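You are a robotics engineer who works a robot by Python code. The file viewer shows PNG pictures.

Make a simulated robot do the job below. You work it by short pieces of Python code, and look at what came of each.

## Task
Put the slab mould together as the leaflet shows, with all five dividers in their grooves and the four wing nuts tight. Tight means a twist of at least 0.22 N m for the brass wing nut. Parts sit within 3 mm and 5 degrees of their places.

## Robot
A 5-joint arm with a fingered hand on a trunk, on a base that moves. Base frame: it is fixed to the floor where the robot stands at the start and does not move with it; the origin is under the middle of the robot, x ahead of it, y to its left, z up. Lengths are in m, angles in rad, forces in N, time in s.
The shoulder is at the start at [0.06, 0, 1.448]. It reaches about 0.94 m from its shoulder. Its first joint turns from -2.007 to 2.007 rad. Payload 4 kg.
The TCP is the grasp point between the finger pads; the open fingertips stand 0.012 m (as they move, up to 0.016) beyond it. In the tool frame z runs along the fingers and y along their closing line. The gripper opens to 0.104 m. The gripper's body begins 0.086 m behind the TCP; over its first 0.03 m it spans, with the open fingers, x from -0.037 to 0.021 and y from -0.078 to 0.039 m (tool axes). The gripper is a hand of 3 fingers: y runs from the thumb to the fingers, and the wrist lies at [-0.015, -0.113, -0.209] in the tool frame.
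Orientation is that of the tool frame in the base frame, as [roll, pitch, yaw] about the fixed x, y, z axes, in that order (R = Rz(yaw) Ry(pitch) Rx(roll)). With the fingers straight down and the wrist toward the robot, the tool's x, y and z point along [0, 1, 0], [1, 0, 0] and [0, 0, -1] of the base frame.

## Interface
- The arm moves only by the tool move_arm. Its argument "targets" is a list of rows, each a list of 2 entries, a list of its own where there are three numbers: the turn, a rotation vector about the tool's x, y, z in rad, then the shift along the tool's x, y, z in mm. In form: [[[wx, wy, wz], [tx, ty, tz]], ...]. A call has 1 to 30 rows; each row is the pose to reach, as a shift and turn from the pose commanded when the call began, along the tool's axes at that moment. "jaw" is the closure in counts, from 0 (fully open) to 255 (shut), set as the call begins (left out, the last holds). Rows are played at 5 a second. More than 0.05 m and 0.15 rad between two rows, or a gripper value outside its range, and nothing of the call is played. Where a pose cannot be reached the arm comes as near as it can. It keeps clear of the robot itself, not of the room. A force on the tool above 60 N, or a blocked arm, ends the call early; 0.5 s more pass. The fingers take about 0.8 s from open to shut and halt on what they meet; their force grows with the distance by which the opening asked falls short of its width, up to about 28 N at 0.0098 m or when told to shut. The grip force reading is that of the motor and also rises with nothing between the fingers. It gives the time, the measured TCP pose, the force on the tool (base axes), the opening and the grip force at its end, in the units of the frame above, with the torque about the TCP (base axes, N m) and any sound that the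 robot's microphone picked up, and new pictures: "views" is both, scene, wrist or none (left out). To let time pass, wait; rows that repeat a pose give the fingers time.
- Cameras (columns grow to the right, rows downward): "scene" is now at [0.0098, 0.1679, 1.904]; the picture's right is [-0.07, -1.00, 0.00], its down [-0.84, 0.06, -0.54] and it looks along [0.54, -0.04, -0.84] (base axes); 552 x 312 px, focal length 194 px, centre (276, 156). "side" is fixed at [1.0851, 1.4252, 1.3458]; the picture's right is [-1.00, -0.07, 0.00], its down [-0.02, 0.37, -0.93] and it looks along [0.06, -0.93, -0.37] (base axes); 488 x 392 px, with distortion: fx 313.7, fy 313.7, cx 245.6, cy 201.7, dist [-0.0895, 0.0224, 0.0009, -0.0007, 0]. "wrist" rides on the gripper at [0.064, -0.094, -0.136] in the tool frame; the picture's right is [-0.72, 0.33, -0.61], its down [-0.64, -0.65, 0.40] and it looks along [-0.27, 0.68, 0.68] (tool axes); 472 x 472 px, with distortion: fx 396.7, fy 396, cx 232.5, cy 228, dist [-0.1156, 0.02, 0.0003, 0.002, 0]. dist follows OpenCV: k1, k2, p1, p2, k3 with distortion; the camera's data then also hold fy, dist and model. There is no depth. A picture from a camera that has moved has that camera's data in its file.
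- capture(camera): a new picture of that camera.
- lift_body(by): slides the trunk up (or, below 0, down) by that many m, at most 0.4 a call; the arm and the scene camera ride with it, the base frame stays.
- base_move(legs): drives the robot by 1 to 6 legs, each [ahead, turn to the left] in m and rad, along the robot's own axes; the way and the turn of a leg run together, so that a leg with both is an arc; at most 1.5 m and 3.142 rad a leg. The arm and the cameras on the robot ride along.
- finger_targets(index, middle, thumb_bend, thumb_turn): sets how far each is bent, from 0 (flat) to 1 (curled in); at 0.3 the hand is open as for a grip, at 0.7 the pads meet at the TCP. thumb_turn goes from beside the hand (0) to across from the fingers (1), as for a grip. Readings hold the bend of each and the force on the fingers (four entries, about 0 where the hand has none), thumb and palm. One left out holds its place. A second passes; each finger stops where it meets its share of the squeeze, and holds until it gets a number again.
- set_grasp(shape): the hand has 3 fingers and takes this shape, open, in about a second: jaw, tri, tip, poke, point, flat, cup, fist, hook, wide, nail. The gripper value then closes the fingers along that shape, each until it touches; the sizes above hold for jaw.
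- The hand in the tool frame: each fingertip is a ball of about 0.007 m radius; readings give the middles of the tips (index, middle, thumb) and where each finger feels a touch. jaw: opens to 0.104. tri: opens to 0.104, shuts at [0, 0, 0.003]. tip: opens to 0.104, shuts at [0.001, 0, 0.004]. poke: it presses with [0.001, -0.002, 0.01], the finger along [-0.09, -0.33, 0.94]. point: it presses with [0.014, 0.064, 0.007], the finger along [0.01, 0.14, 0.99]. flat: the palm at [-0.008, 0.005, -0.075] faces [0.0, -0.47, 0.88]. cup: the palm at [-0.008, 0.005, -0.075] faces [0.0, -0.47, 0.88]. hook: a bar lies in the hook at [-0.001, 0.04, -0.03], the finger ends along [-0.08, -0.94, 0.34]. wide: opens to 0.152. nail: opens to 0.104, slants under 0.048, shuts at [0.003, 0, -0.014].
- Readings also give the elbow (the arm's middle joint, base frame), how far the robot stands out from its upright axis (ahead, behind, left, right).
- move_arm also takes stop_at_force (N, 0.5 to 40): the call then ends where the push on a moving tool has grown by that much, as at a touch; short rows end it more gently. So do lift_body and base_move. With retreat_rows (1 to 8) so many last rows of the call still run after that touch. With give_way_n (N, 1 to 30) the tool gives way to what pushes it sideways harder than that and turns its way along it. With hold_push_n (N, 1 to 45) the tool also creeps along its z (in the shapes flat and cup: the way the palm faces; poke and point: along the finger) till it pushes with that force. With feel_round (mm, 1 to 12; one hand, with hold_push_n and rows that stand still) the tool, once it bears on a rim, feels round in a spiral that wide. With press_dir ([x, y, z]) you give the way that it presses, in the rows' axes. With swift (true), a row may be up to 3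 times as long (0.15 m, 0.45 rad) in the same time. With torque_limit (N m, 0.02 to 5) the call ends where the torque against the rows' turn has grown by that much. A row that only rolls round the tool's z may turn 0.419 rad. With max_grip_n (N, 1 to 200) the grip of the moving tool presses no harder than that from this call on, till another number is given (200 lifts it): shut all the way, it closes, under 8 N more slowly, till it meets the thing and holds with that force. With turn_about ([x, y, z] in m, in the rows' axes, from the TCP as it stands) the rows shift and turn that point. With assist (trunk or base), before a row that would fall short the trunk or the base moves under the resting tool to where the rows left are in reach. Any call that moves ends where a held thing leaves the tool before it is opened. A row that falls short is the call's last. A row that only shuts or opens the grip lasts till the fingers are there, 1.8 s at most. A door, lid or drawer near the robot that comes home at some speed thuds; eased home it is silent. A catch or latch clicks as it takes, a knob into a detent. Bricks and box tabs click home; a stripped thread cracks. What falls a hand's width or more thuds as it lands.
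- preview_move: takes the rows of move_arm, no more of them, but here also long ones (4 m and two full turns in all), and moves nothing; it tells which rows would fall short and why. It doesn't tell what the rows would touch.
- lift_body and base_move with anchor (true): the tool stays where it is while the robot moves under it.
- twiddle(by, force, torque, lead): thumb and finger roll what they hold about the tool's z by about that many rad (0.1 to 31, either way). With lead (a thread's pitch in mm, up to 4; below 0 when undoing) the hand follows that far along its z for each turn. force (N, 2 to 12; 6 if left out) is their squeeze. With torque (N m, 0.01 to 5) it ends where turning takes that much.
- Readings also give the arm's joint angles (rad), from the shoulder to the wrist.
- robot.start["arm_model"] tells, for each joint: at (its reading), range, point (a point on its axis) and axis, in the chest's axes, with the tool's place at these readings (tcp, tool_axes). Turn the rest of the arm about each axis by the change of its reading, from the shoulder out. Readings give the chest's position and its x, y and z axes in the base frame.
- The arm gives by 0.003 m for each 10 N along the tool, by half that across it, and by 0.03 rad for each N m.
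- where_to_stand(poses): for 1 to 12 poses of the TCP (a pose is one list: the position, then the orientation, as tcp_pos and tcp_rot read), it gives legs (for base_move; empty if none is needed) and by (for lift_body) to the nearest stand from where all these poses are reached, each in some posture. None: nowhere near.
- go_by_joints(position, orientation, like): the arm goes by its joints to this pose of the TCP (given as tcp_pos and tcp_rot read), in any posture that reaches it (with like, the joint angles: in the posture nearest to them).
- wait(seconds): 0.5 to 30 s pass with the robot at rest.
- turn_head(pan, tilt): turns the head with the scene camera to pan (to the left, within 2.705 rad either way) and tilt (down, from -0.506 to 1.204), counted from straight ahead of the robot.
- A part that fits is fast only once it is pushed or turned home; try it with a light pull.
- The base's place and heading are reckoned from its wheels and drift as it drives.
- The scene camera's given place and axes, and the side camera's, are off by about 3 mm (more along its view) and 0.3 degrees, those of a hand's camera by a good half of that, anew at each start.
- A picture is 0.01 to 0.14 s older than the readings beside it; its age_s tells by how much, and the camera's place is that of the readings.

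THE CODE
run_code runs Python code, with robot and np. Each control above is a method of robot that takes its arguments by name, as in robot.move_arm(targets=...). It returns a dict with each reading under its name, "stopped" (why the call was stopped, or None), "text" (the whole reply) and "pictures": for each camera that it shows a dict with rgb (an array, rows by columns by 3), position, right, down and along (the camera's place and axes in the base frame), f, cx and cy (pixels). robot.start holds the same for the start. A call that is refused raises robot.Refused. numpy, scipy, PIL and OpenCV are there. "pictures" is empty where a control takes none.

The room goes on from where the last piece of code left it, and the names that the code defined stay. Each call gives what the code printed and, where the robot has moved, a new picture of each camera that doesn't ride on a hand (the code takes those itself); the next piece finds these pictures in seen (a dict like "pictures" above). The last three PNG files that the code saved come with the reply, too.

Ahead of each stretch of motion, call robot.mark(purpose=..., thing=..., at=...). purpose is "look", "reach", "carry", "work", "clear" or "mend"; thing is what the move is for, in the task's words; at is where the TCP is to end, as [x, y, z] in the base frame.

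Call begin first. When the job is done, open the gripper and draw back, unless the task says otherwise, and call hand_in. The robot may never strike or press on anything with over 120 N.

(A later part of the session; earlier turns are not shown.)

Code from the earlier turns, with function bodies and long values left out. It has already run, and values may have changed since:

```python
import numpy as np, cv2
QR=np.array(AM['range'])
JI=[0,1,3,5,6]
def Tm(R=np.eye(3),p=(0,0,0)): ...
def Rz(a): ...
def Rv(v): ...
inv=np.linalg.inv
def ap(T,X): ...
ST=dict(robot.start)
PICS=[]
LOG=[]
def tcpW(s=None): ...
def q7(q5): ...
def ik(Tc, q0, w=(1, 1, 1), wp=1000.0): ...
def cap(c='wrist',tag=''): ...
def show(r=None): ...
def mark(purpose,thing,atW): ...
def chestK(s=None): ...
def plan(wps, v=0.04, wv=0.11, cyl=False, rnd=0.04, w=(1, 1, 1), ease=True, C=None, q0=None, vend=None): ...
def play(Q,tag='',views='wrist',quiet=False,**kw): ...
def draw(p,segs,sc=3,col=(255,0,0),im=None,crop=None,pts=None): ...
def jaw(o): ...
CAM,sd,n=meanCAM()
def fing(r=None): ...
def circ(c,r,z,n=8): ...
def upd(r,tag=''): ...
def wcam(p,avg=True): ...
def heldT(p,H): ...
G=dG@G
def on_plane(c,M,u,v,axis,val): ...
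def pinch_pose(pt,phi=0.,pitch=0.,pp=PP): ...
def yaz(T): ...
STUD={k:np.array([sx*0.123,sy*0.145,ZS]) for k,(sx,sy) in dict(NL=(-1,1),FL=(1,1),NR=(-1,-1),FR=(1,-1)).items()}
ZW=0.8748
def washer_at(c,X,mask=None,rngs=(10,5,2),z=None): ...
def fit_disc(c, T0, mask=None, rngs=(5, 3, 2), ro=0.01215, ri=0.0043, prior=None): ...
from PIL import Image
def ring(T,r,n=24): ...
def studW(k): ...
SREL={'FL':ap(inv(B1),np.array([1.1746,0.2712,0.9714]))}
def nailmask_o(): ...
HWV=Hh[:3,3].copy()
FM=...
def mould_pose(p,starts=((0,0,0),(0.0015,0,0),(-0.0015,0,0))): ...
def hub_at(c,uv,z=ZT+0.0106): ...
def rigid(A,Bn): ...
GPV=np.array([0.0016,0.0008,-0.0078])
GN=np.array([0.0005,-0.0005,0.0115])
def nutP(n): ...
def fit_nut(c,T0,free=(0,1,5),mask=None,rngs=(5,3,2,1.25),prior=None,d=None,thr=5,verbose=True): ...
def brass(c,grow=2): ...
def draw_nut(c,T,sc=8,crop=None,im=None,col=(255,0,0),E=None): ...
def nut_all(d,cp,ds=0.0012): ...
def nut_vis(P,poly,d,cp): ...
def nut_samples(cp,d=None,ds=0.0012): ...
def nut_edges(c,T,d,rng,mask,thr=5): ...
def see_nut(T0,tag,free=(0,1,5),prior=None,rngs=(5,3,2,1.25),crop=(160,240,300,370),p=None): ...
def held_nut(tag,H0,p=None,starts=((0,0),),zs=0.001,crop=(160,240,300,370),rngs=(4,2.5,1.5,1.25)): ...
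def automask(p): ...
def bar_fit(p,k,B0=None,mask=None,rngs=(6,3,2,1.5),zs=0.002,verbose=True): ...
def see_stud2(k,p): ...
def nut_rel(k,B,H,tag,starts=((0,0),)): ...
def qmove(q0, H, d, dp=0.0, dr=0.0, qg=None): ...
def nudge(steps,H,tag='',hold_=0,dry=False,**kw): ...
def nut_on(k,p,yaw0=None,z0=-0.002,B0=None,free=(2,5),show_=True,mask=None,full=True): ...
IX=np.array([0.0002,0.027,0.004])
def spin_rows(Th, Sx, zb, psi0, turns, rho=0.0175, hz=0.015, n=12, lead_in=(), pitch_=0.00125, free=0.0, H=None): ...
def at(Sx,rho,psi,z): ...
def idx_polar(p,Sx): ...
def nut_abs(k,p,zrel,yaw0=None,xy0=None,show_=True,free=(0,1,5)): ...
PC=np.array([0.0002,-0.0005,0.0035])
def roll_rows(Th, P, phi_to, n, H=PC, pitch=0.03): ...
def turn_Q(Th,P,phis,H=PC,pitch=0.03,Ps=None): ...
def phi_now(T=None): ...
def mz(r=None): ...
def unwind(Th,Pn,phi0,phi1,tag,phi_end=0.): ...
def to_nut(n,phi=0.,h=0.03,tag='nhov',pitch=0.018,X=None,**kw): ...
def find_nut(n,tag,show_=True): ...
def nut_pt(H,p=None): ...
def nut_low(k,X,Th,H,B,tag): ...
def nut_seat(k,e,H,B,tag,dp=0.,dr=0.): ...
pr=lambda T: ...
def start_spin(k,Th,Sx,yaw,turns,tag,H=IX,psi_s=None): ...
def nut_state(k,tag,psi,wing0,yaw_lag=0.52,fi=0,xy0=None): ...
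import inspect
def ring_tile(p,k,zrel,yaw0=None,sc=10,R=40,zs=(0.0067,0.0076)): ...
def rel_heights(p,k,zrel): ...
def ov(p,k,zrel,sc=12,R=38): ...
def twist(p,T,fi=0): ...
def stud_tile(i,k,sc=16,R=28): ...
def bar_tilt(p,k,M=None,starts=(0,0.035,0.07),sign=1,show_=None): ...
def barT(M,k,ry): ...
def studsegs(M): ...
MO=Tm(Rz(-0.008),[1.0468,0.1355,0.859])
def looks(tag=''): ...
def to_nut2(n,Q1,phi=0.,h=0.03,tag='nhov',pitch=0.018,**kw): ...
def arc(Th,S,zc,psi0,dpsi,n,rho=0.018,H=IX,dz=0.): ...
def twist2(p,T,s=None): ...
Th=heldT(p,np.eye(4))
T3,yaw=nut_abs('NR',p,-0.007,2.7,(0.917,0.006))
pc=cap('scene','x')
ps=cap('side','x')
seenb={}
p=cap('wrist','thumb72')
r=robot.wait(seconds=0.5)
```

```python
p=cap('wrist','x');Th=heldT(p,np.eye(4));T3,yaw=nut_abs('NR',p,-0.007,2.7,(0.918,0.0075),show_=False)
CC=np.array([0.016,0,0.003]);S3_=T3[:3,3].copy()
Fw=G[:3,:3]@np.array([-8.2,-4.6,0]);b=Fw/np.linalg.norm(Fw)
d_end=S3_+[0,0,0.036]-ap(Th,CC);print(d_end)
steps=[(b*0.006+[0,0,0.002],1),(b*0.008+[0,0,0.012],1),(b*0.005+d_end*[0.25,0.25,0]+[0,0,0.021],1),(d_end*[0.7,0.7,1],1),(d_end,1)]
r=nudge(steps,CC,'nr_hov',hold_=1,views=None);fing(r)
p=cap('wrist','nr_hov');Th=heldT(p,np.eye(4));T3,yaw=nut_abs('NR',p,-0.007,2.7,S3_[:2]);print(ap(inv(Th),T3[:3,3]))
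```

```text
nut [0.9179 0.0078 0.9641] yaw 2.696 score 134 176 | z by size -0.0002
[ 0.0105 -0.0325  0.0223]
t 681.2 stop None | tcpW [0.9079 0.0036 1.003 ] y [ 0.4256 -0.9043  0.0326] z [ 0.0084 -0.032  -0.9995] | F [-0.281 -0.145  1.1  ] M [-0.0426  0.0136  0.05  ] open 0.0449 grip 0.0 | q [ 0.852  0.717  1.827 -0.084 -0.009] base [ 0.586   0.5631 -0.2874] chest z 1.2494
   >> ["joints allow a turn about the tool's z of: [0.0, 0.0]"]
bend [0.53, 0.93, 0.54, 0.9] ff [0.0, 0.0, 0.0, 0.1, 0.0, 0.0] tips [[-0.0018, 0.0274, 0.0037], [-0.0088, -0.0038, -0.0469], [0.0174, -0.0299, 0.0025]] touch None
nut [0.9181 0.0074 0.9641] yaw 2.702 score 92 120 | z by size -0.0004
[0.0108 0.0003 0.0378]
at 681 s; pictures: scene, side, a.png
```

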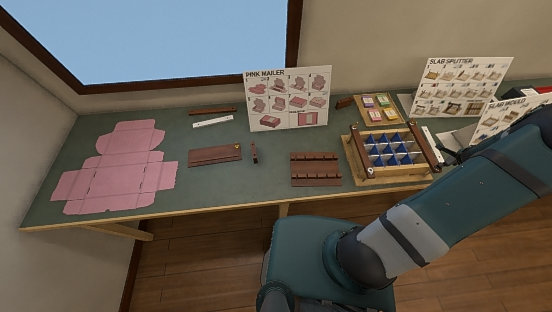

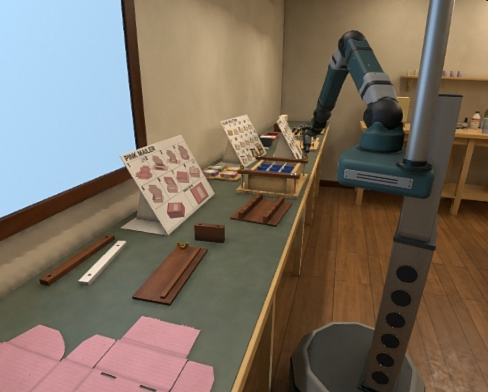

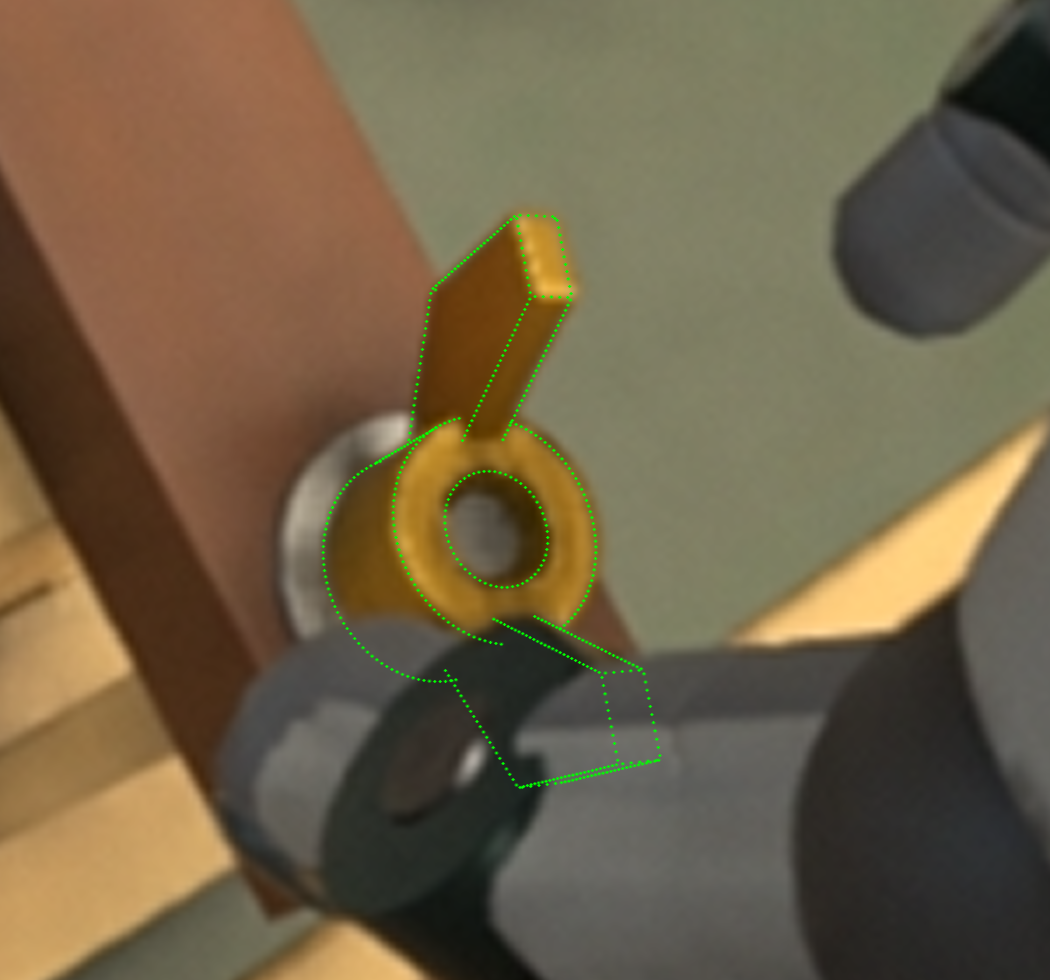

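```python
r=robot.finger_targets(index=0.71,thumb_bend=0.71,thumb_turn=0.84);upd(r,'xfork');show(r);fing(r)
p=cap('wrist','xfork');Image.fromarray(cv2.resize(p['rgb'],None,fx=2,fy=2,interpolation=cv2.INTER_CUBIC)).save('b.png')
```

```text
t 682.5 stop None | tcpW [0.908  0.0037 1.003 ] y [ 0.4255 -0.9043  0.0346] z [ 0.0093 -0.0338 -0.9994] | F [ 0.0308 -0.1976 -0.2   ] M [-0.0349 -0.0358 -0.02  ] open 0.0163 grip 0.1 | q [ 0.852  0.717  1.829 -0.086 -0.009] base [ 0.5861  0.563  -0.2874] chest z 1.2494
bend [0.62, 0.93, 0.68, 0.89] ff [0.0, 0.0, 0.0, 0.0, 0.1, 0.0] tips [[0.0045, 0.0147, 0.0049], [-0.0088, -0.0038, -0.0469], [0.0212, -0.0113, 0.0022]] touch None
at 682 s; pictures: scene, side, b.png
```

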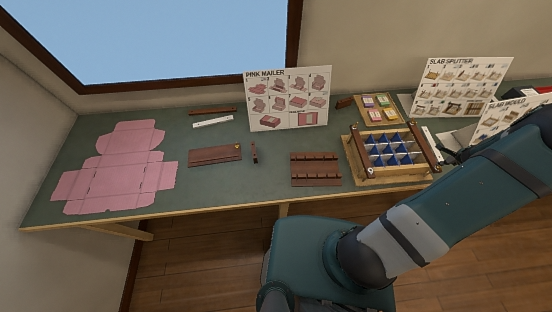

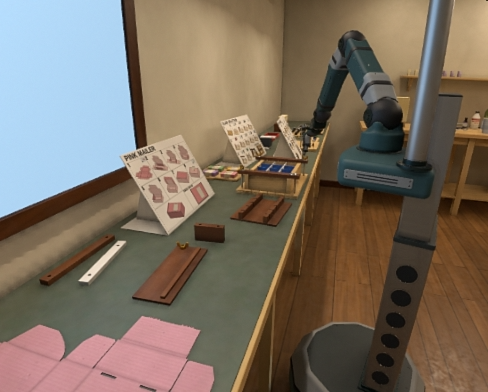

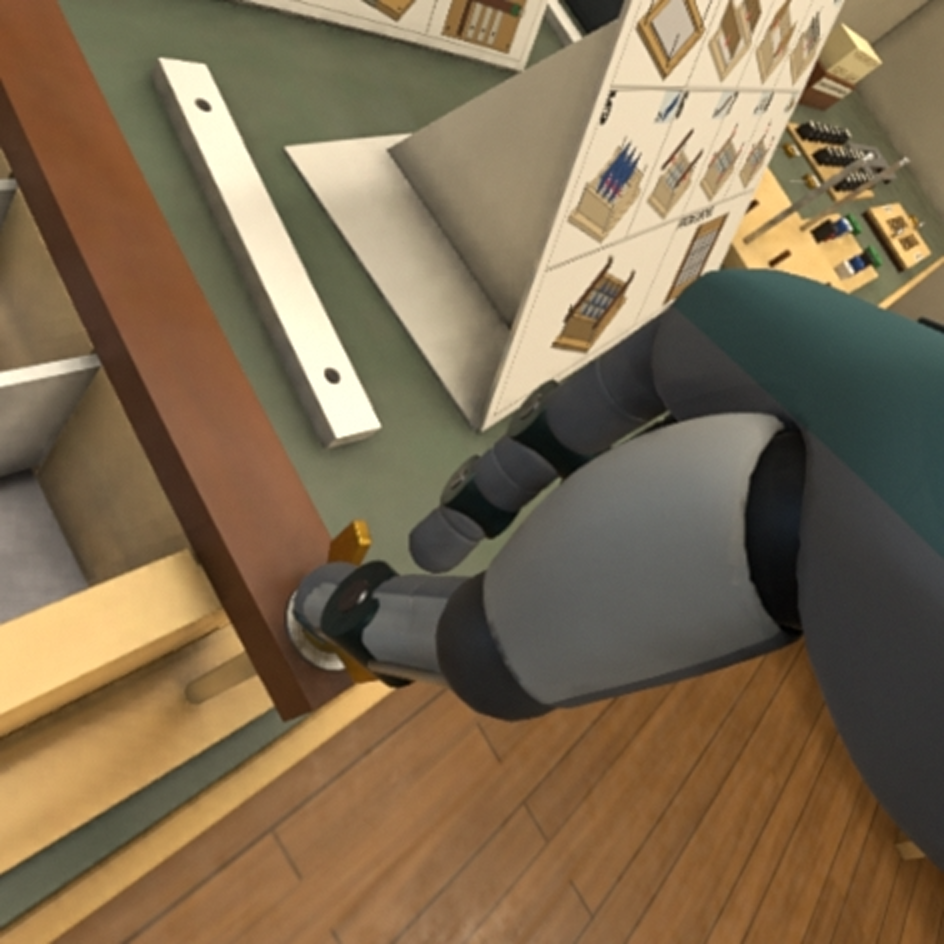

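```python
r=robot.finger_targets(index=0.35,middle=0.70,thumb_bend=0.70,thumb_turn=0.89);upd(r,'xfork2');show(r);fing(r)
p=cap('wrist','xfork2');Image.fromarray(cv2.resize(p['rgb'],None,fx=2,fy=2,interpolation=cv2.INTER_CUBIC)).save('b.png')
```

```text
t 683.8 stop None | tcpW [0.9079 0.0037 1.003 ] y [ 0.4255 -0.9043  0.0346] z [ 0.0093 -0.0338 -0.9994] | F [ 0.0462 -0.2964  0.6   ] M [-0.0114  0.0083 -0.02  ] open 0.0291 grip 0.0 | q [ 0.852  0.717  1.829 -0.086 -0.009] base [ 0.586   0.5631 -0.2874] chest z 1.2494
bend [0.48, 0.88, 0.69, 0.94] ff [0.0, 0.0, 0.0, 0.0, 0.1, 0.0] tips [[0.0053, 0.0331, 0.0071], [-0.0091, -0.0028, -0.0387], [0.013, -0.0098, 0.0032]] touch None
at 684 s; pictures: scene, side, b.png
```

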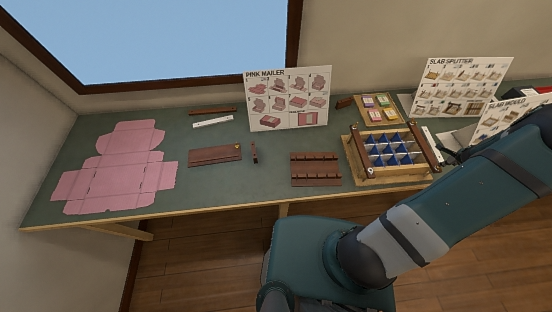

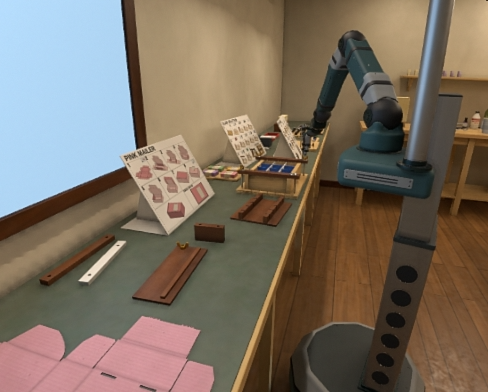

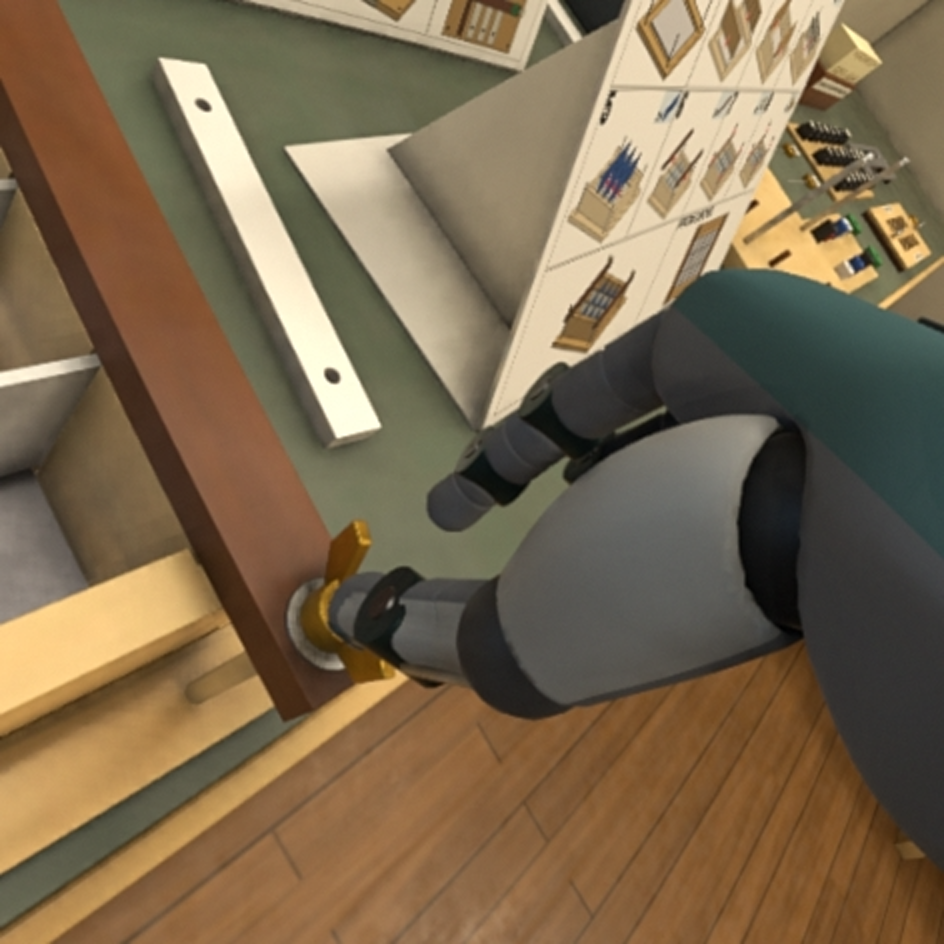

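```python
CC=np.array([0.005,-0.001,0.003]);S3_=T3[:3,3].copy()
d=S3_+[0,0,0.031]-ap(Th,CC);print(d)
r=nudge([(d,2)],CC,'nr_hov2',views=None,max_grip_n=200);fing(r)
r=robot.finger_targets(index=0.35,middle=0.70,thumb_bend=0.70,thumb_turn=0.835);upd(r,'xfork3');show(r);fing(r)
p=cap('wrist','xfork3');Image.fromarray(cv2.resize(p['rgb'],None,fx=2,fy=2,interpolation=cv2.INTER_CUBIC)).save('b.png')
```

```text
[ 0.0061  0.0002 -0.0038]
t 684.7 stop None | tcpW [0.9148 0.0033 0.9978] y [ 0.4346 -0.9001  0.0306] z [ 0.0088 -0.0297 -0.9995] | F [0.1732 0.8367 0.2   ] M [ 0.0213 -0.0068  0.04  ] open 0.0481 grip 0.0 | q [ 0.841  0.731  1.815 -0.086 -0.009] base [ 0.5861  0.563  -0.2874] chest z 1.2494
   >> ["joints allow a turn about the tool's z of: [0.0, 0.0]"]
bend [0.35, 0.83, 0.7, 0.94] ff [0.1, 0.0, 0.0, 0.0, 0.0, 0.0] tips [[0.0051, 0.0523, 0.0039], [-0.0091, -0.0049, -0.0258], [0.013, -0.0098, 0.0032]] touch None
t 686.0 stop None | tcpW [0.9147 0.0033 0.9978] y [ 0.4336 -0.9004  0.0346] z [ 0.0105 -0.0333 -0.9994] | F [-0.4414  0.2348 -0.4   ] M [-0.0114  0.0083  0.    ] open 0.0492 grip 0.0 | q [ 0.841  0.731  1.815 -0.086 -0.009] base [ 0.5861  0.563  -0.2874] chest z 1.2494
bend [0.35, 0.73, 0.73, 0.89] ff [0.0, 0.0, 0.0, 0.0, 0.0, 0.0] tips [[0.0051, 0.0523, 0.0039], [-0.0102, 0.0005, -0.0037], [0.0211, -0.0109, 0.0033]] touch None
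at 686 s; pictures: scene, side, b.png
```

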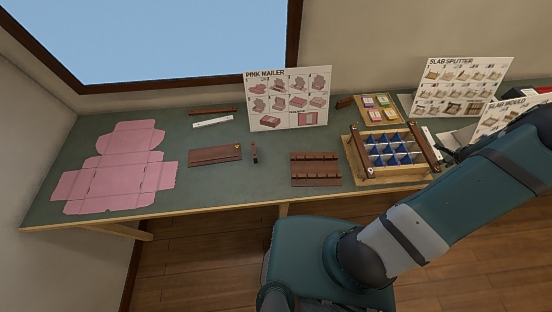

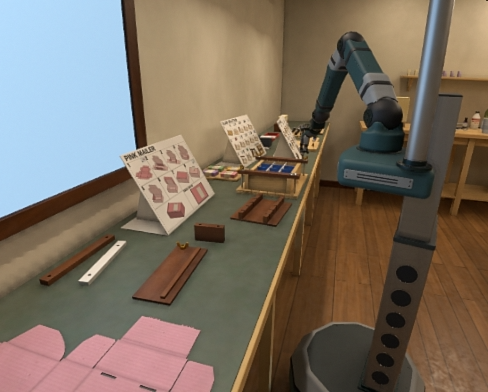

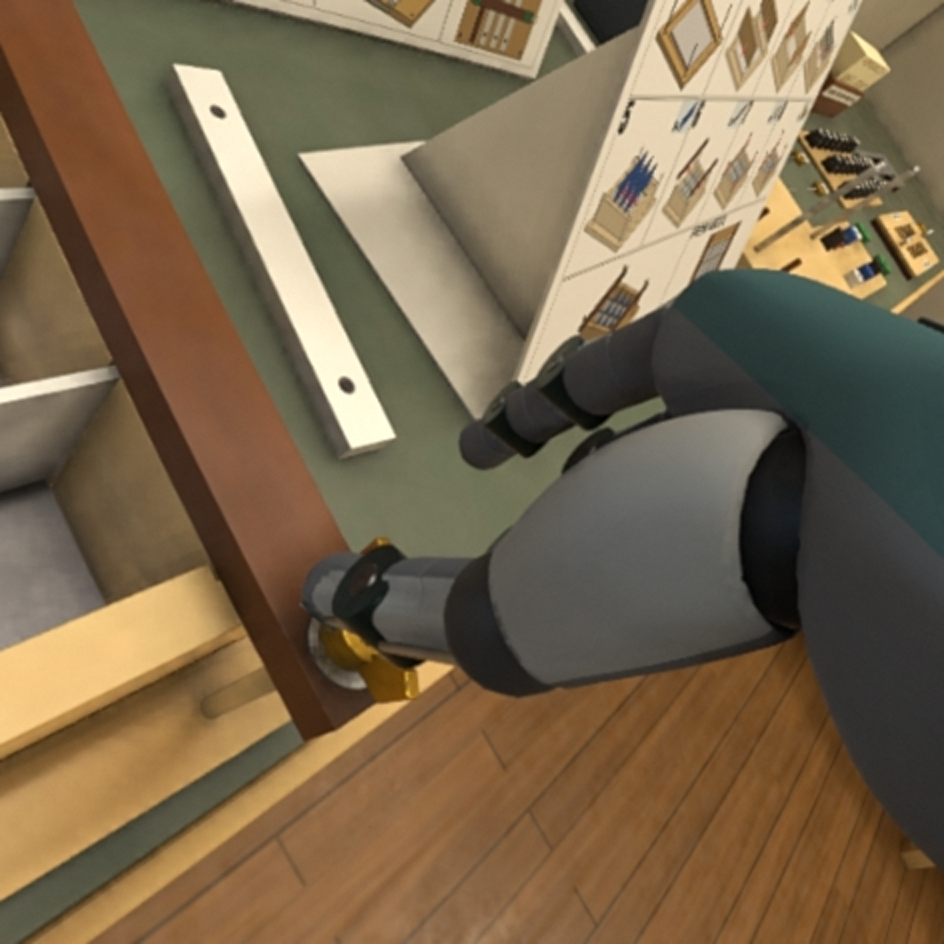

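```python
print(PC)
C=chestK();q=np.array(ST['joint angles']);Pn=S3_+[0,0,0.014]
for pitch in (0.03,-0.2,-0.35,0.25):
    print('pitch',pitch);qq=q
    for ph in (-0.2,-0.4,-0.55,-0.7,-0.85,-1.0):
        try:
            T_=pinch_pose(Pn,ph,pitch,PC);qq,e,er=ik(inv(C)@T_,qq)
            print('  phi %.2f az %.2f e %.4f q'%(ph,yaz(T_),e),qq[JI].round(2),'cam',ap(T_,CAM[:3,3]).round(3),'wrist',ap(T_,[-0.015,-0.113,-0.209]).round(3),'x',T_[:3,0].round(2),'y',T_[:3,1].round(2))
        except Exception as ex: print('  ',ph,ex)
print(QR[JI])
```

```text
[ 0.0002 -0.0005  0.0035]
pitch 0.03
  phi -0.20 az -0.85 e 0.0000 q [ 0.81  0.76  1.82 -0.14 -0.31] cam [0.921 0.143 1.098] wrist [0.861 0.115 1.186] x [ 0.74  0.64 -0.2 ] y [ 0.66 -0.75  0.03]
  phi -0.40 az -0.62 e 0.0000 q [ 0.79  0.76  1.87 -0.26 -0.59] cam [0.903 0.158 1.077] wrist [0.862 0.132 1.176] x [ 0.54  0.74 -0.39] y [ 0.81 -0.58  0.03]
  phi -0.55 az -0.48 e 0.0000 q [ 0.78  0.76  1.93 -0.4  -0.77] cam [0.889 0.167 1.059] wrist [0.859 0.149 1.164] x [ 0.41  0.75 -0.52] y [ 0.89 -0.46  0.03]
  phi -0.70 az -0.37 e 0.0000 q [ 0.77  0.78  1.98 -0.56 -0.93] cam [0.877 0.173 1.039] wrist [0.854 0.167 1.147] x [ 0.29  0.71 -0.64] y [ 0.93 -0.36  0.03]
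  phi -0.85 az -0.28 e 0.0000 q [ 0.77  0.81  2.02 -0.73 -1.06] cam [0.865 0.176 1.018] wrist [0.848 0.184 1.126] x [ 0.21  0.63 -0.75] y [ 0.96 -0.28  0.03]
  phi -1.00 az -0.22 e 0.0000 q [ 0.76  0.86  2.05 -0.92 -1.18] cam [0.856 0.177 0.995] wrist [0.842 0.199 1.102] x [ 0.14  0.52 -0.84] y [ 0.98 -0.22  0.03]
pitch -0.2
  phi -0.20 az -0.74 e 0.0000 q [ 0.8   0.81  1.63  0.22 -0.43] cam [0.928 0.122 1.118] wrist [0.886 0.074 1.208] x [ 0.63  0.75 -0.19] y [ 0.72 -0.66 -0.2 ]
  phi -0.40 az -0.46 e 0.0000 q [ 0.78  0.78  1.73  0.06 -0.78] cam [0.902 0.143 1.098] wrist [0.886 0.1   1.198] x [ 0.34  0.86 -0.38] y [ 0.88 -0.43 -0.2 ]
  phi -0.55 az -0.32 e 0.0000 q [ 0.77  0.77  1.81 -0.1  -0.98] cam [0.884 0.153 1.08 ] wrist [0.88  0.123 1.186] x [ 0.17  0.84 -0.51] y [ 0.93 -0.3  -0.2 ]
  phi -0.70 az -0.22 e 0.0000 q [ 0.76  0.76  1.9  -0.29 -1.14] cam [0.868 0.161 1.06 ] wrist [0.871 0.146 1.169] x [ 0.04  0.77 -0.63] y [ 0.96 -0.21 -0.2 ]
  phi -0.85 az -0.15 e 0.0000 q [ 0.76  0.78  1.97 -0.49 -1.27] cam [0.855 0.166 1.039] wrist [0.862 0.168 1.149] x [-0.05  0.68 -0.74] y [ 0.97 -0.15 -0.2 ]
  phi -1.00 az -0.11 e 0.0000 q [ 0.75  0.82  2.02 -0.69 -1.38] cam [0.845 0.169 1.017] wrist [0.853 0.187 1.126] x [-0.11  0.56 -0.82] y [ 0.97 -0.11 -0.2 ]
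pitch -0.35
  phi -0.20 az -0.59 e 0.0000 q [ 0.79  0.87  1.49  0.44 -0.59] cam [0.929 0.111 1.127] wrist [0.906 0.049 1.215] x [ 0.49  0.85 -0.19] y [ 0.78 -0.52 -0.34]
  phi -0.40 az -0.28 e 0.0000 q [ 0.77  0.81  1.63  0.24 -0.98] cam [0.896 0.132 1.107] wrist [0.902 0.084 1.206] x [ 0.12  0.92 -0.37] y [ 0.9  -0.26 -0.34]
  phi -0.55 az -0.15 e 0.0000 q [ 0.76  0.78  1.75  0.05 -1.17] cam [0.876 0.143 1.09 ] wrist [0.892 0.111 1.194] x [-0.05  0.87 -0.49] y [ 0.93 -0.14 -0.34]
  phi -0.70 az -0.08 e 0.0000 q [ 0.75  0.76  1.85 -0.15 -1.31] cam [0.86  0.152 1.071] wrist [0.881 0.136 1.179] x [-0.16  0.78 -0.61] y [ 0.94 -0.07 -0.34]
  phi -0.85 az -0.04 e 0.0000 q [ 0.75  0.77  1.93 -0.36 -1.43] cam [0.848 0.157 1.051] wrist [0.87  0.159 1.159] x [-0.23  0.67 -0.71] y [ 0.94 -0.03 -0.34]
  phi -1.00 az -0.02 e 0.0000 q [ 0.75  0.8   2.   -0.57 -1.53] cam [0.837 0.161 1.03 ] wrist [0.86  0.179 1.137] x [-0.28  0.55 -0.79] y [ 0.94 -0.02 -0.34]
pitch 0.25
  phi -0.20 az -0.90 e 0.0000 q [ 0.82  0.77  1.96 -0.5  -0.25] cam [0.913 0.162 1.073] wrist [0.84  0.151 1.155] x [ 0.8   0.57 -0.19] y [ 0.6  -0.76  0.25]
  phi -0.40 az -0.70 e 0.0000 q [ 0.8   0.78  1.99 -0.6  -0.47] cam [0.902 0.171 1.053] wrist [0.842 0.163 1.146] x [ 0.67  0.64 -0.38] y [ 0.74 -0.63  0.25]
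  phi -0.55 az -0.57 e 0.0000 q [ 0.79  0.8   2.01 -0.71 -0.63] cam [0.892 0.177 1.036] wrist [0.84  0.174 1.133] x [ 0.57  0.65 -0.51] y [ 0.81 -0.53  0.25]
  phi -0.70 az -0.46 e 0.0000 q [ 0.78  0.83  2.04 -0.84 -0.77] cam [0.882 0.181 1.016] wrist [0.838 0.187 1.117] x [ 0.48  0.61 -0.62] y [ 0.87 -0.43  0.25]
  phi -0.85 az -0.36 e 0.0000 q [ 0.78  0.87  2.06 -0.99 -0.9 ] cam [0.873 0.182 0.995] wrist [0.835 0.199 1.097] x [ 0.41  0.55 -0.73] y [ 0.91 -0.35  0.25]
  phi -1.00 az -0.28 e 0.0000 q [ 0.77  0.93  2.07 -1.16 -1.01] cam [0.866 0.181 0.974] wrist [0.831 0.211 1.074] x [ 0.35  0.46 -0.82] y [ 0.93 -0.27  0.25]
[[-1.9548  1.9548]
 [-0.3142  2.7053]
 [ 0.0349  2.5656]
 [-2.0071  2.0071]
 [-3.002   3.002 ]]
at 686 s; pictures: none, as the robot has not moved
```

```python
print(GPV,HWV,ZW)
for tag,s in LOG:
    if 'time_s' in s and (tag.startswith('w2_') or tag.startswith('w1_') or tag.startswith('w0_') or tag.startswith('w3_')):
        T_=G@Tm(Rv([0,0,0]),s['tcp_pos']);print(tag,round(s['time_s'],1),T_[:3,3].round(4),np.round(s['tcp_rot'],3),'F',s['wrist_force'],'op',s['opening'],s['finger forces'][0],s['finger forces'][4],s['fingertips'][0],s['fingertips'][2],s.get('touch'))
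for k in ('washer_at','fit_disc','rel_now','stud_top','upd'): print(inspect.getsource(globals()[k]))
```

```text
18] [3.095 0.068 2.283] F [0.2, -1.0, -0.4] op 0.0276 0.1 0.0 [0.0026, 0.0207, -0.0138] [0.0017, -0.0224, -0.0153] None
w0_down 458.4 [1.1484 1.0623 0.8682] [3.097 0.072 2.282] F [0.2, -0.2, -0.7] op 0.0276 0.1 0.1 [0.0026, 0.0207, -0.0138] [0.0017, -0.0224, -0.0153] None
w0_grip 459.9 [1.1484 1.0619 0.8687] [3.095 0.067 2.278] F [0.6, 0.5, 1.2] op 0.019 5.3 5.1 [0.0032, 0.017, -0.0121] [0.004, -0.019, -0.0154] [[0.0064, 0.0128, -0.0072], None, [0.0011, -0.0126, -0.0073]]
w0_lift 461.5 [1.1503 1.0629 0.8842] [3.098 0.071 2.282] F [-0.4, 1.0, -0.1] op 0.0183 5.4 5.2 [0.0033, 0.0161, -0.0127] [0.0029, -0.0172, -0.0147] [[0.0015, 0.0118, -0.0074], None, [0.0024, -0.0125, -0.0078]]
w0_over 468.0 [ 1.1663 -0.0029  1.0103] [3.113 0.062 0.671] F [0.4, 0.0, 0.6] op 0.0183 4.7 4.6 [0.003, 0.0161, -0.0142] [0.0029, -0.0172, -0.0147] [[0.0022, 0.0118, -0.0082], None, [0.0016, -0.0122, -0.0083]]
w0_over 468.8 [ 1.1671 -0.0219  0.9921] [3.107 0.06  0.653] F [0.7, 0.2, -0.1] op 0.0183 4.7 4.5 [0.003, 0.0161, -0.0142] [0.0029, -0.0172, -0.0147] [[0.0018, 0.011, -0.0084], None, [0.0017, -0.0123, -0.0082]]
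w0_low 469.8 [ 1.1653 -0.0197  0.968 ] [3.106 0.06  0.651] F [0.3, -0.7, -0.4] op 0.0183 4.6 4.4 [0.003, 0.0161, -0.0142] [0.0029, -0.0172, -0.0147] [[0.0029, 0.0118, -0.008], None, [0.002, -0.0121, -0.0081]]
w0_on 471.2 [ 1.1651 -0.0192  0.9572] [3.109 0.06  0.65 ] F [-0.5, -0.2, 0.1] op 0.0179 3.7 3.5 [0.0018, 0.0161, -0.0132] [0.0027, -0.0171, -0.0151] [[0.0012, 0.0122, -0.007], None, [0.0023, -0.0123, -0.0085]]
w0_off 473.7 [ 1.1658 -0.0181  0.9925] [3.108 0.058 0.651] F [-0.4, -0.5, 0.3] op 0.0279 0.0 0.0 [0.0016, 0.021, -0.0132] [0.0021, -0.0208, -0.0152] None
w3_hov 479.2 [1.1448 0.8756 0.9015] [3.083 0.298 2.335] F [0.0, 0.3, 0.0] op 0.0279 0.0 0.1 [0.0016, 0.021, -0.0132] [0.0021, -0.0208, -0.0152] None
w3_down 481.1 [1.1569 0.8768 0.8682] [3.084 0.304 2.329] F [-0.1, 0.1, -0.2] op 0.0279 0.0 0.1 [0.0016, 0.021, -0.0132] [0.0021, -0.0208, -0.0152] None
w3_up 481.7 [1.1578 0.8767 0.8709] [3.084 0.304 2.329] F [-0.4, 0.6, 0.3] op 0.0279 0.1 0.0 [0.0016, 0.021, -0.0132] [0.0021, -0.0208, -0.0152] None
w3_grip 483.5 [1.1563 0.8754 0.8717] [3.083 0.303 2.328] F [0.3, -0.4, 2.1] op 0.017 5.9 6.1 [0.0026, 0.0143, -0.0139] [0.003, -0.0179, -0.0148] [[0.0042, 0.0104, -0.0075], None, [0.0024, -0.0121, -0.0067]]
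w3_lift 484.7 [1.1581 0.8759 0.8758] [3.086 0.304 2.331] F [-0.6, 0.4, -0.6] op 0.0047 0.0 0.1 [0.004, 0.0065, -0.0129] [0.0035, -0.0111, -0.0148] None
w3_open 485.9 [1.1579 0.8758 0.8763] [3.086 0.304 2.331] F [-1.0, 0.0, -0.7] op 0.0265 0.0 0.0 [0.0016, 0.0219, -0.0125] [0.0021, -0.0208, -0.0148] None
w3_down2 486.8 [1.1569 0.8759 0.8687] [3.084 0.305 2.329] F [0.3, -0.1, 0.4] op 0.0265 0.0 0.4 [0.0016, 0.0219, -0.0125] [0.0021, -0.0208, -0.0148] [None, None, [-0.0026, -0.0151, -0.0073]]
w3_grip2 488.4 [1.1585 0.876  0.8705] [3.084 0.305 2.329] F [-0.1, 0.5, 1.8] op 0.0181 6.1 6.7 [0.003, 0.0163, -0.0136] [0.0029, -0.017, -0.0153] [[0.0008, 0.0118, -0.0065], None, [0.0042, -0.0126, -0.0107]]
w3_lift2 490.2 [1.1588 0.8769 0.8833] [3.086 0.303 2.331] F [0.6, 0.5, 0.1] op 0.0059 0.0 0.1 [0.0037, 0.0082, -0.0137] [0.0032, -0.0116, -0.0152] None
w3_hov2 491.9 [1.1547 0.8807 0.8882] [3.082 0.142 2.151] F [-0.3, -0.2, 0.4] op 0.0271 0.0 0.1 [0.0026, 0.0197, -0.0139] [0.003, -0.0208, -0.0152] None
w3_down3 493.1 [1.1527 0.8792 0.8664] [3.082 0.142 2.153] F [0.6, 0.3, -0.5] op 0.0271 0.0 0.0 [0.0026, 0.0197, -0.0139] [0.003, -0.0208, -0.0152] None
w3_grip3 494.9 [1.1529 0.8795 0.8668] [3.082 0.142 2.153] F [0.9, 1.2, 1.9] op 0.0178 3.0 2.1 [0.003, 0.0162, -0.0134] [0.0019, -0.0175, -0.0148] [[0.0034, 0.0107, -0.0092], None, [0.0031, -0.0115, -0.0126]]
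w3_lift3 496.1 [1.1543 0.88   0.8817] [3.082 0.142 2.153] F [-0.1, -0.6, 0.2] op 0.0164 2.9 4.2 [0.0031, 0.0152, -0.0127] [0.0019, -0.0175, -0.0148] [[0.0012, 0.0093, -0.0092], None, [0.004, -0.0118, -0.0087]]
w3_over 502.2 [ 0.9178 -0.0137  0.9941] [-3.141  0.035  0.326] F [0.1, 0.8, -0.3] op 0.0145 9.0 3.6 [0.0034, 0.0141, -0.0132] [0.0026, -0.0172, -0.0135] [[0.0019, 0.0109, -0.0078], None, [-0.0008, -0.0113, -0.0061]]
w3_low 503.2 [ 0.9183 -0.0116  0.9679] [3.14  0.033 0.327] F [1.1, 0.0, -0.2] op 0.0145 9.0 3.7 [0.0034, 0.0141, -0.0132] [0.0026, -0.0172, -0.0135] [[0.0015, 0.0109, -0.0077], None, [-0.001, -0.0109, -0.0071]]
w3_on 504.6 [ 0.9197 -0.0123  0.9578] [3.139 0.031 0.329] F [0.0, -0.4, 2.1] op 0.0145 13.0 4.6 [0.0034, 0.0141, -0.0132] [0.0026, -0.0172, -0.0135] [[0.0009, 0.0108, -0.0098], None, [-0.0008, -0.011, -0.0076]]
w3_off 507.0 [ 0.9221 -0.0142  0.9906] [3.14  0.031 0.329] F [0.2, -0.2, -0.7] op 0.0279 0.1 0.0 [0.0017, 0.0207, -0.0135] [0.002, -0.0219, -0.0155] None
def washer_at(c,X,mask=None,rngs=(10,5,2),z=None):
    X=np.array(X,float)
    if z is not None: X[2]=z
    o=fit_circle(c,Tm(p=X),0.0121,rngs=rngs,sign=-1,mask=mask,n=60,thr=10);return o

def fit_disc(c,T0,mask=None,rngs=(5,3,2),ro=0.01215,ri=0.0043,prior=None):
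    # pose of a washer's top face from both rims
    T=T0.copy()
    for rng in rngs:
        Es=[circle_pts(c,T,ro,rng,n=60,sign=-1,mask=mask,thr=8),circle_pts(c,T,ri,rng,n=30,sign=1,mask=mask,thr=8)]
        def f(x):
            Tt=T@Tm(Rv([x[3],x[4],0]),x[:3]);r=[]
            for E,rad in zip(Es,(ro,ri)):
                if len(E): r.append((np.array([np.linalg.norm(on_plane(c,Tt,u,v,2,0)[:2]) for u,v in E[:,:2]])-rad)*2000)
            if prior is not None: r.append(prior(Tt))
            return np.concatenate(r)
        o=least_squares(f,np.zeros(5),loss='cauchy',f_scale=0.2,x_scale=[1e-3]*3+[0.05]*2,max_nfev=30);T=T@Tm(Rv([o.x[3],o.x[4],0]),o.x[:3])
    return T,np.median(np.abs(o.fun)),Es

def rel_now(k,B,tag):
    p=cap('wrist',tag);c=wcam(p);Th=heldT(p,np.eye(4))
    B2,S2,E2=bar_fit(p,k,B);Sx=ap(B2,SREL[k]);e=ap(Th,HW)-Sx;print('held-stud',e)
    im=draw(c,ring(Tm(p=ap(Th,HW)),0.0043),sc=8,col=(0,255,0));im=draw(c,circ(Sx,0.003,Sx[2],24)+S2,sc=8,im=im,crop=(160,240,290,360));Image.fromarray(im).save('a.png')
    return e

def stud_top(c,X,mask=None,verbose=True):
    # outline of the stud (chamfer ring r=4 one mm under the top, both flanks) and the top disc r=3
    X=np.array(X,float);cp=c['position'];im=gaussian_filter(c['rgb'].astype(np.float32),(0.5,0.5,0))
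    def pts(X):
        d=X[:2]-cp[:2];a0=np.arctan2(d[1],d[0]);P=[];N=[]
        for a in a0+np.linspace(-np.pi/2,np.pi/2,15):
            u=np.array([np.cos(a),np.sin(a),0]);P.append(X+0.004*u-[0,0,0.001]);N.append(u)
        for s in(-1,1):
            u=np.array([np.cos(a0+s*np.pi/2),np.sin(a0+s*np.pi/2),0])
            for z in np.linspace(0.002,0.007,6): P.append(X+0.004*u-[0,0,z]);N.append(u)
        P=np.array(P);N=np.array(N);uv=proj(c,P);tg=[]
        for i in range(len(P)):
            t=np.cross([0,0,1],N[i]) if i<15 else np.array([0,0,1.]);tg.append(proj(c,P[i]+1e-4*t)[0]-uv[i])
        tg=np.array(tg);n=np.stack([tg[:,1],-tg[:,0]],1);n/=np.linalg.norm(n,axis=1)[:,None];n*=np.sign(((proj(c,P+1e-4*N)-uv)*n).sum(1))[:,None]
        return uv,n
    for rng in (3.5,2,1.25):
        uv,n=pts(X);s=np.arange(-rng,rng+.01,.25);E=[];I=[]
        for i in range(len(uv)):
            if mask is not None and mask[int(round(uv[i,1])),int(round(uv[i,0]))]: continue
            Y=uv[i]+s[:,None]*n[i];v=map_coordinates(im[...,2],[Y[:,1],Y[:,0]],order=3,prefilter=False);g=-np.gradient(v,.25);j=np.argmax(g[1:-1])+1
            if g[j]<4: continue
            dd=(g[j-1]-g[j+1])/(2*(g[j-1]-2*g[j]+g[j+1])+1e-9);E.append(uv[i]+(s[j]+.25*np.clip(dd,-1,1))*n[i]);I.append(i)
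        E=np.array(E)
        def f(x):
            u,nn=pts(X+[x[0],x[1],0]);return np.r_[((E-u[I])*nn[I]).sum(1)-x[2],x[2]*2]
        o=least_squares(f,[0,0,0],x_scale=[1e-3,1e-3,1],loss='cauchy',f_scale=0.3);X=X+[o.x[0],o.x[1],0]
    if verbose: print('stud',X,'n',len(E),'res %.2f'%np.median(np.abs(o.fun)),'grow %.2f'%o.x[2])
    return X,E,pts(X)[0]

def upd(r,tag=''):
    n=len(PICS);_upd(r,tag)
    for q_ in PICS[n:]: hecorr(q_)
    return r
at 686 s; pictures: none, as the robot has not moved
```

```python
p=[p for p in PICS if p['tag']=='n3_t6'][-1];c=wcam(p)
best=None
def MO_from(Sk,k,yaw): return Tm(Rz(yaw),np.r_[Sk[:2]-(Rz(yaw)@STUD[k])[:2],0.859])
for yw in (-0.03,-0.045,-0.06):
    MO=MO_from(np.array([0.918,0.0075]),'NR',yw);M1,it,Es=mould_pose(p,starts=((0,0,0),));print(yw,M1[:3,3],np.arctan2(M1[1,0],M1[0,0]))
    B_,_,_=bar_fit(p,'NR');print('bar yaw',np.arctan2(B_[1,1],B_[0,1]))
```

```text
mould: n [66, 0, 69, 0, 14] score 132 med 0.06 moved [ 0.0039 -0.007  -0.0015] [ 0.0001 -0.0069 -0.0177]
-0.03 [1.049  0.1416 0.8575] -0.047744244228284716
n [280] median |res| 0.06 px x=-0.0001(0.0030) y=-0.0016(0.0003) z=-0.0008(0.0002) rz=-0.0242(0.0004)
bar yaw -0.05424784674949586
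mould: n [66, 0, 70, 0, 15] score 136 med 0.06 moved [ 0.0018 -0.0051 -0.0016] [-0.0004 -0.0068 -0.003 ]
-0.045 [1.049  0.1417 0.8574] -0.047960344965160724
n [280] median |res| 0.06 px x=0.0004(0.0003) y=-0.0017(0.0002) z=-0.0008(0.0002) rz=-0.0093(0.0004)
bar yaw -0.05427655571753787
mould: n [65, 0, 68, 0, 0] score 126 med 0.05 moved [-0.0003 -0.0047 -0.0015] [ 0.0011 -0.0067  0.0126]
-0.06 [1.0489 0.1402 0.8575] -0.04743645865583905
n [281] median |res| 0.06 px x=0.0004(0.0002) y=-0.0016(0.0002) z=-0.0008(0.0002) rz=0.0057(0.0004)
bar yaw -0.05429654664754514
at 686 s; pictures: none, as the robot has not moved
```

```python
MO=MO_from(np.array([0.918,0.0068]),'NR',-0.050);print(MO[:3,3],{k:studW(k).round(4) for k in STUD})
C=chestK();q=np.array(ST['joint angles']);SN=studW('NL')
for dz in (0,0.06,0.1,0.14,0.18):
    C2=Tm(p=[0,0,dz])@C;row=[]
    for T_ in [pinch_pose(SN+[0.016,0,-0.008],0,0.03,np.array([0.003,0,-0.007])),pinch_pose(SN+[0,0,0.03],0,0.03,np.array([0.003,0,-0.007])),pinch_pose(SN+[0,0,0.03],0,0.02,np.array([0.002,-0.005,0.013])),pinch_pose(at(SN,0.018,-0.7+np.pi,0.985),0,0.03,IX),pinch_pose(at(SN,0.018,-0.7+np.pi,1.01),0,0.03,IX),pinch_pose(nutP(4),0,0.018,GN),pinch_pose(studW('FR'),0,0.03,PC)]:
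        qq,e,er=ik(inv(C2)@T_,q7([0.5,0.6,2.2,-0.3,0]));row.append('%.2f/%.2f/%.2f%s'%(qq[1],qq[3],qq[5],'' if e<5e-4 else '!%.3f'%e))
    print(dz,row)
```

```text
[1.0481 0.1455 0.859 ] {'NL': array([0.9325, 0.2964, 0.971 ]), 'FL': array([1.1782, 0.2841, 0.971 ]), 'NR': array([0.918 , 0.0068, 0.971 ]), 'FR': array([ 1.1637, -0.0055,  0.971 ])}
0 ['0.57/2.51/-0.61', '0.40/2.57/-0.48', '0.33/2.57/-0.42', '0.35/2.57/-0.22', '0.26/2.57/-0.11', '1.08/1.54/-0.14', '1.15/1.03/0.29']
0.06 ['0.80/2.44/-0.77', '0.65/2.52/-0.71', '0.57/2.53/-0.62', '0.60/2.57/-0.54', '0.49/2.57/-0.39', '1.23/1.44/-0.19', '1.28/0.96/0.23']
0.1 ['0.94/2.37/-0.84', '0.80/2.47/-0.81', '0.72/2.48/-0.73', '0.82/2.57/-0.88', '0.68/2.57/-0.65', '1.34/1.35/-0.22', '1.38/0.88/0.21']
0.14 ['1.08/2.29/-0.90', '0.95/2.40/-0.88', '0.87/2.42/-0.82', '1.00/2.50/-1.04', '0.91/2.55/-0.99', '1.45/1.25/-0.22', '1.49/0.78/0.20']
0.18 ['1.21/2.20/-0.94', '1.09/2.32/-0.94', '1.01/2.34/-0.88', '1.15/2.41/-1.09', '1.06/2.47/-1.06', '1.57/1.12/-0.22', '1.63/0.61/0.22']
at 686 s; pictures: none, as the robot has not moved
```

```python
mark('clear','wing nut',tcpW()[:3,3]+[0,0,0.15])
r=robot.lift_body(by=0.15);upd(r,'lift');show(r)
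XW=studW('NL')+[0.0165,-0.001,-0.008];NG=np.array([0.0025,-0.0005,-0.0065])
mark('mend','washer',pinch_pose(XW,0,0.04,NG)[:3,3])
r=robot.set_grasp(shape='nail');upd(r,'nail');fing(r)
Q=plan([pinch_pose(XW+[-0.003,-0.06,0.085],0,0.04,NG),pinch_pose(XW+[0,0,0.045],0,0.04,NG),pinch_pose(XW+[0,0,0.027],0,0.04,NG)],v=0.042,rnd=0.05);print(len(Q),max(q[3] for q in Q))
r=play(Q,'wfix_hov',views=None,jaw=jaw(0.034));fing(r)
p=cap('wrist','wfix_hov');Image.fromarray(cv2.resize(p['rgb'],None,fx=2,fy=2,interpolation=cv2.INTER_CUBIC)).save('b.png')
```

```text
t 688.3 stop None | tcpW [0.9139 0.0034 1.1476] y [ 0.4328 -0.9008  0.0346] z [ 0.0096 -0.0338 -0.9994] | F [ 0.0808  1.4295 -0.2   ] M [ 0.0213 -0.0068  0.    ] open 0.0492 grip 0.1 | q [ 0.841  0.733  1.815 -0.087 -0.009] base [ 0.5861  0.563  -0.2874] chest z 1.398
bend [0.3, 0.92, 0.33, 0.97] ff [0.0, 0.0, 0.0, 0.0, 0.0, 0.1] tips [[0.0005, 0.0588, 0.0023], [-0.0099, -0.004, -0.0447], [0.0005, -0.0581, 0.002]] touch None
12 2.3531772318911197
t 691.9 stop None | tcpW [0.9474 0.2929 0.9832] y [ 0.7442 -0.6665  0.0436] z [ 0.0351 -0.0261 -0.999 ] | F [ 0.5094 -0.0218 -0.4   ] M [ 0.0114 -0.0083  0.    ] open 0.0337 grip 0.1 | q [ 0.438  1.03   2.327 -0.904  0.005] base [ 0.586   0.5631 -0.2874] chest z 1.398
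   >> ["joints allow a turn about the tool's z of: [0.0, 0.0]"]
bend [0.69, 0.93, 0.49, 1.0] ff [0.0, 0.0, 0.1, 0.1, 0.1, 0.0] tips [[0.0028, 0.0237, -0.0145], [-0.0092, -0.0036, -0.0463], [0.0011, -0.025, -0.0151]] touch None
at 692 s; pictures: scene, side, b.png
```

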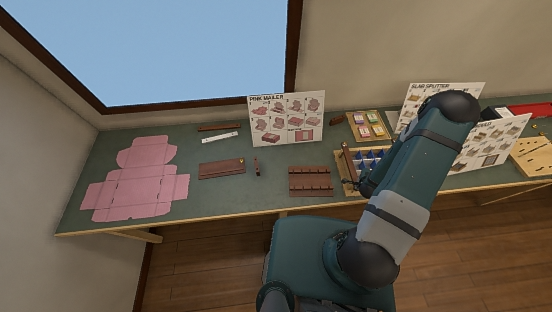

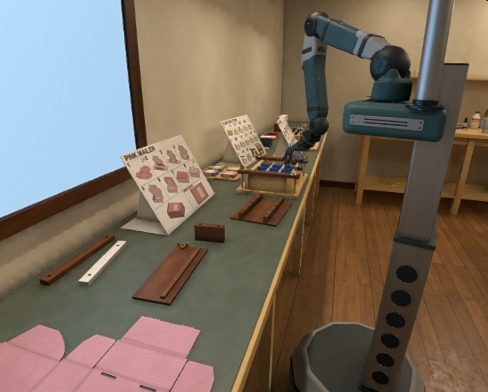

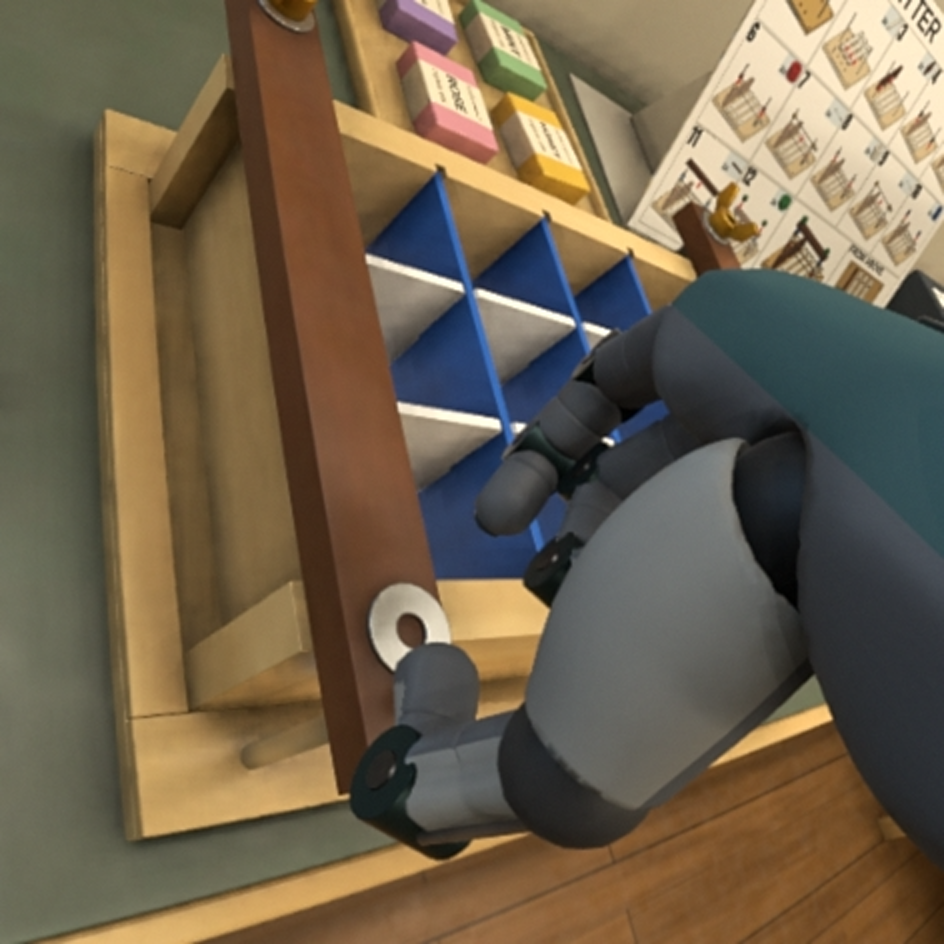

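```python
c=wcam(p);Th=heldT(p,np.eye(4))
B,S2,E2=bar_fit(p,'NL',mask=nailmask_o()|FM);Sx=ap(B,SREL['NL']);print('stud by bar',Sx,'bar yaw',np.arctan2(B[1,1],B[0,1]),'by mould',studW('NL'))
zt=ap(B,[0,-0.1,0.0153])[2];print('bar top',zt)
W0=on_plane(c,Tm(p=[0,0,zt+0.0016]),205,314,2,0);W0[2]=zt+0.0016
o=washer_at(c,W0,mask=nailmask_o(),rngs=(5,3,2));print(o[:3])
Tw,res,Es=fit_disc(c,Tm(p=o[0]),mask=nailmask_o(),rngs=(3,2,1.5),ro=0.012);print(Tw[:3,3],Tw[:3,2],res)
print('washer in bar frame',ap(inv(B),o[0]),'rel stud',o[0]-Sx,'in tool',ap(inv(Th),o[0]))
im=draw(c,ring(Tm(p=o[0]),0.012)+ring(Tm(p=o[0]),0.0043)+circ(Sx,0.003,Sx[2],24)+circ(Sx,0.004,zt,24)+S2,sc=8,crop=(145,270,265,410));Image.fromarray(im).save('a.png')
print(ap(B,[0,0.1,0.0153]),ap(B,[0,-0.1,0.0153]))
```

```text
n [348] median |res| 0.09 px x=-0.0015(0.0001) y=-0.0031(0.0001) z=0.0010(0.0002) rz=0.0024(0.0003)
stud by bar [0.9302 0.2935 0.972 ] bar yaw -0.04764696091198138 by mould [0.9325 0.2964 0.971 ]
bar top 0.9621906048412177
(array([0.9469, 0.29  , 0.9638]), np.float64(0.011977763853052562), np.float64(5.9246886404417526e-05))
[0.9482 0.2863 0.9589] [-0.0344  0.0294  0.999 ] 0.06310856024421135
washer in bar frame [ 0.0025 -0.107   0.0169] rel stud [ 0.0167 -0.0035 -0.0082] in tool [-0.0033  0.0015  0.0194]
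[1.1538 0.2827 0.9622] [0.954  0.2922 0.9622]
at 692 s; pictures: a.png
```

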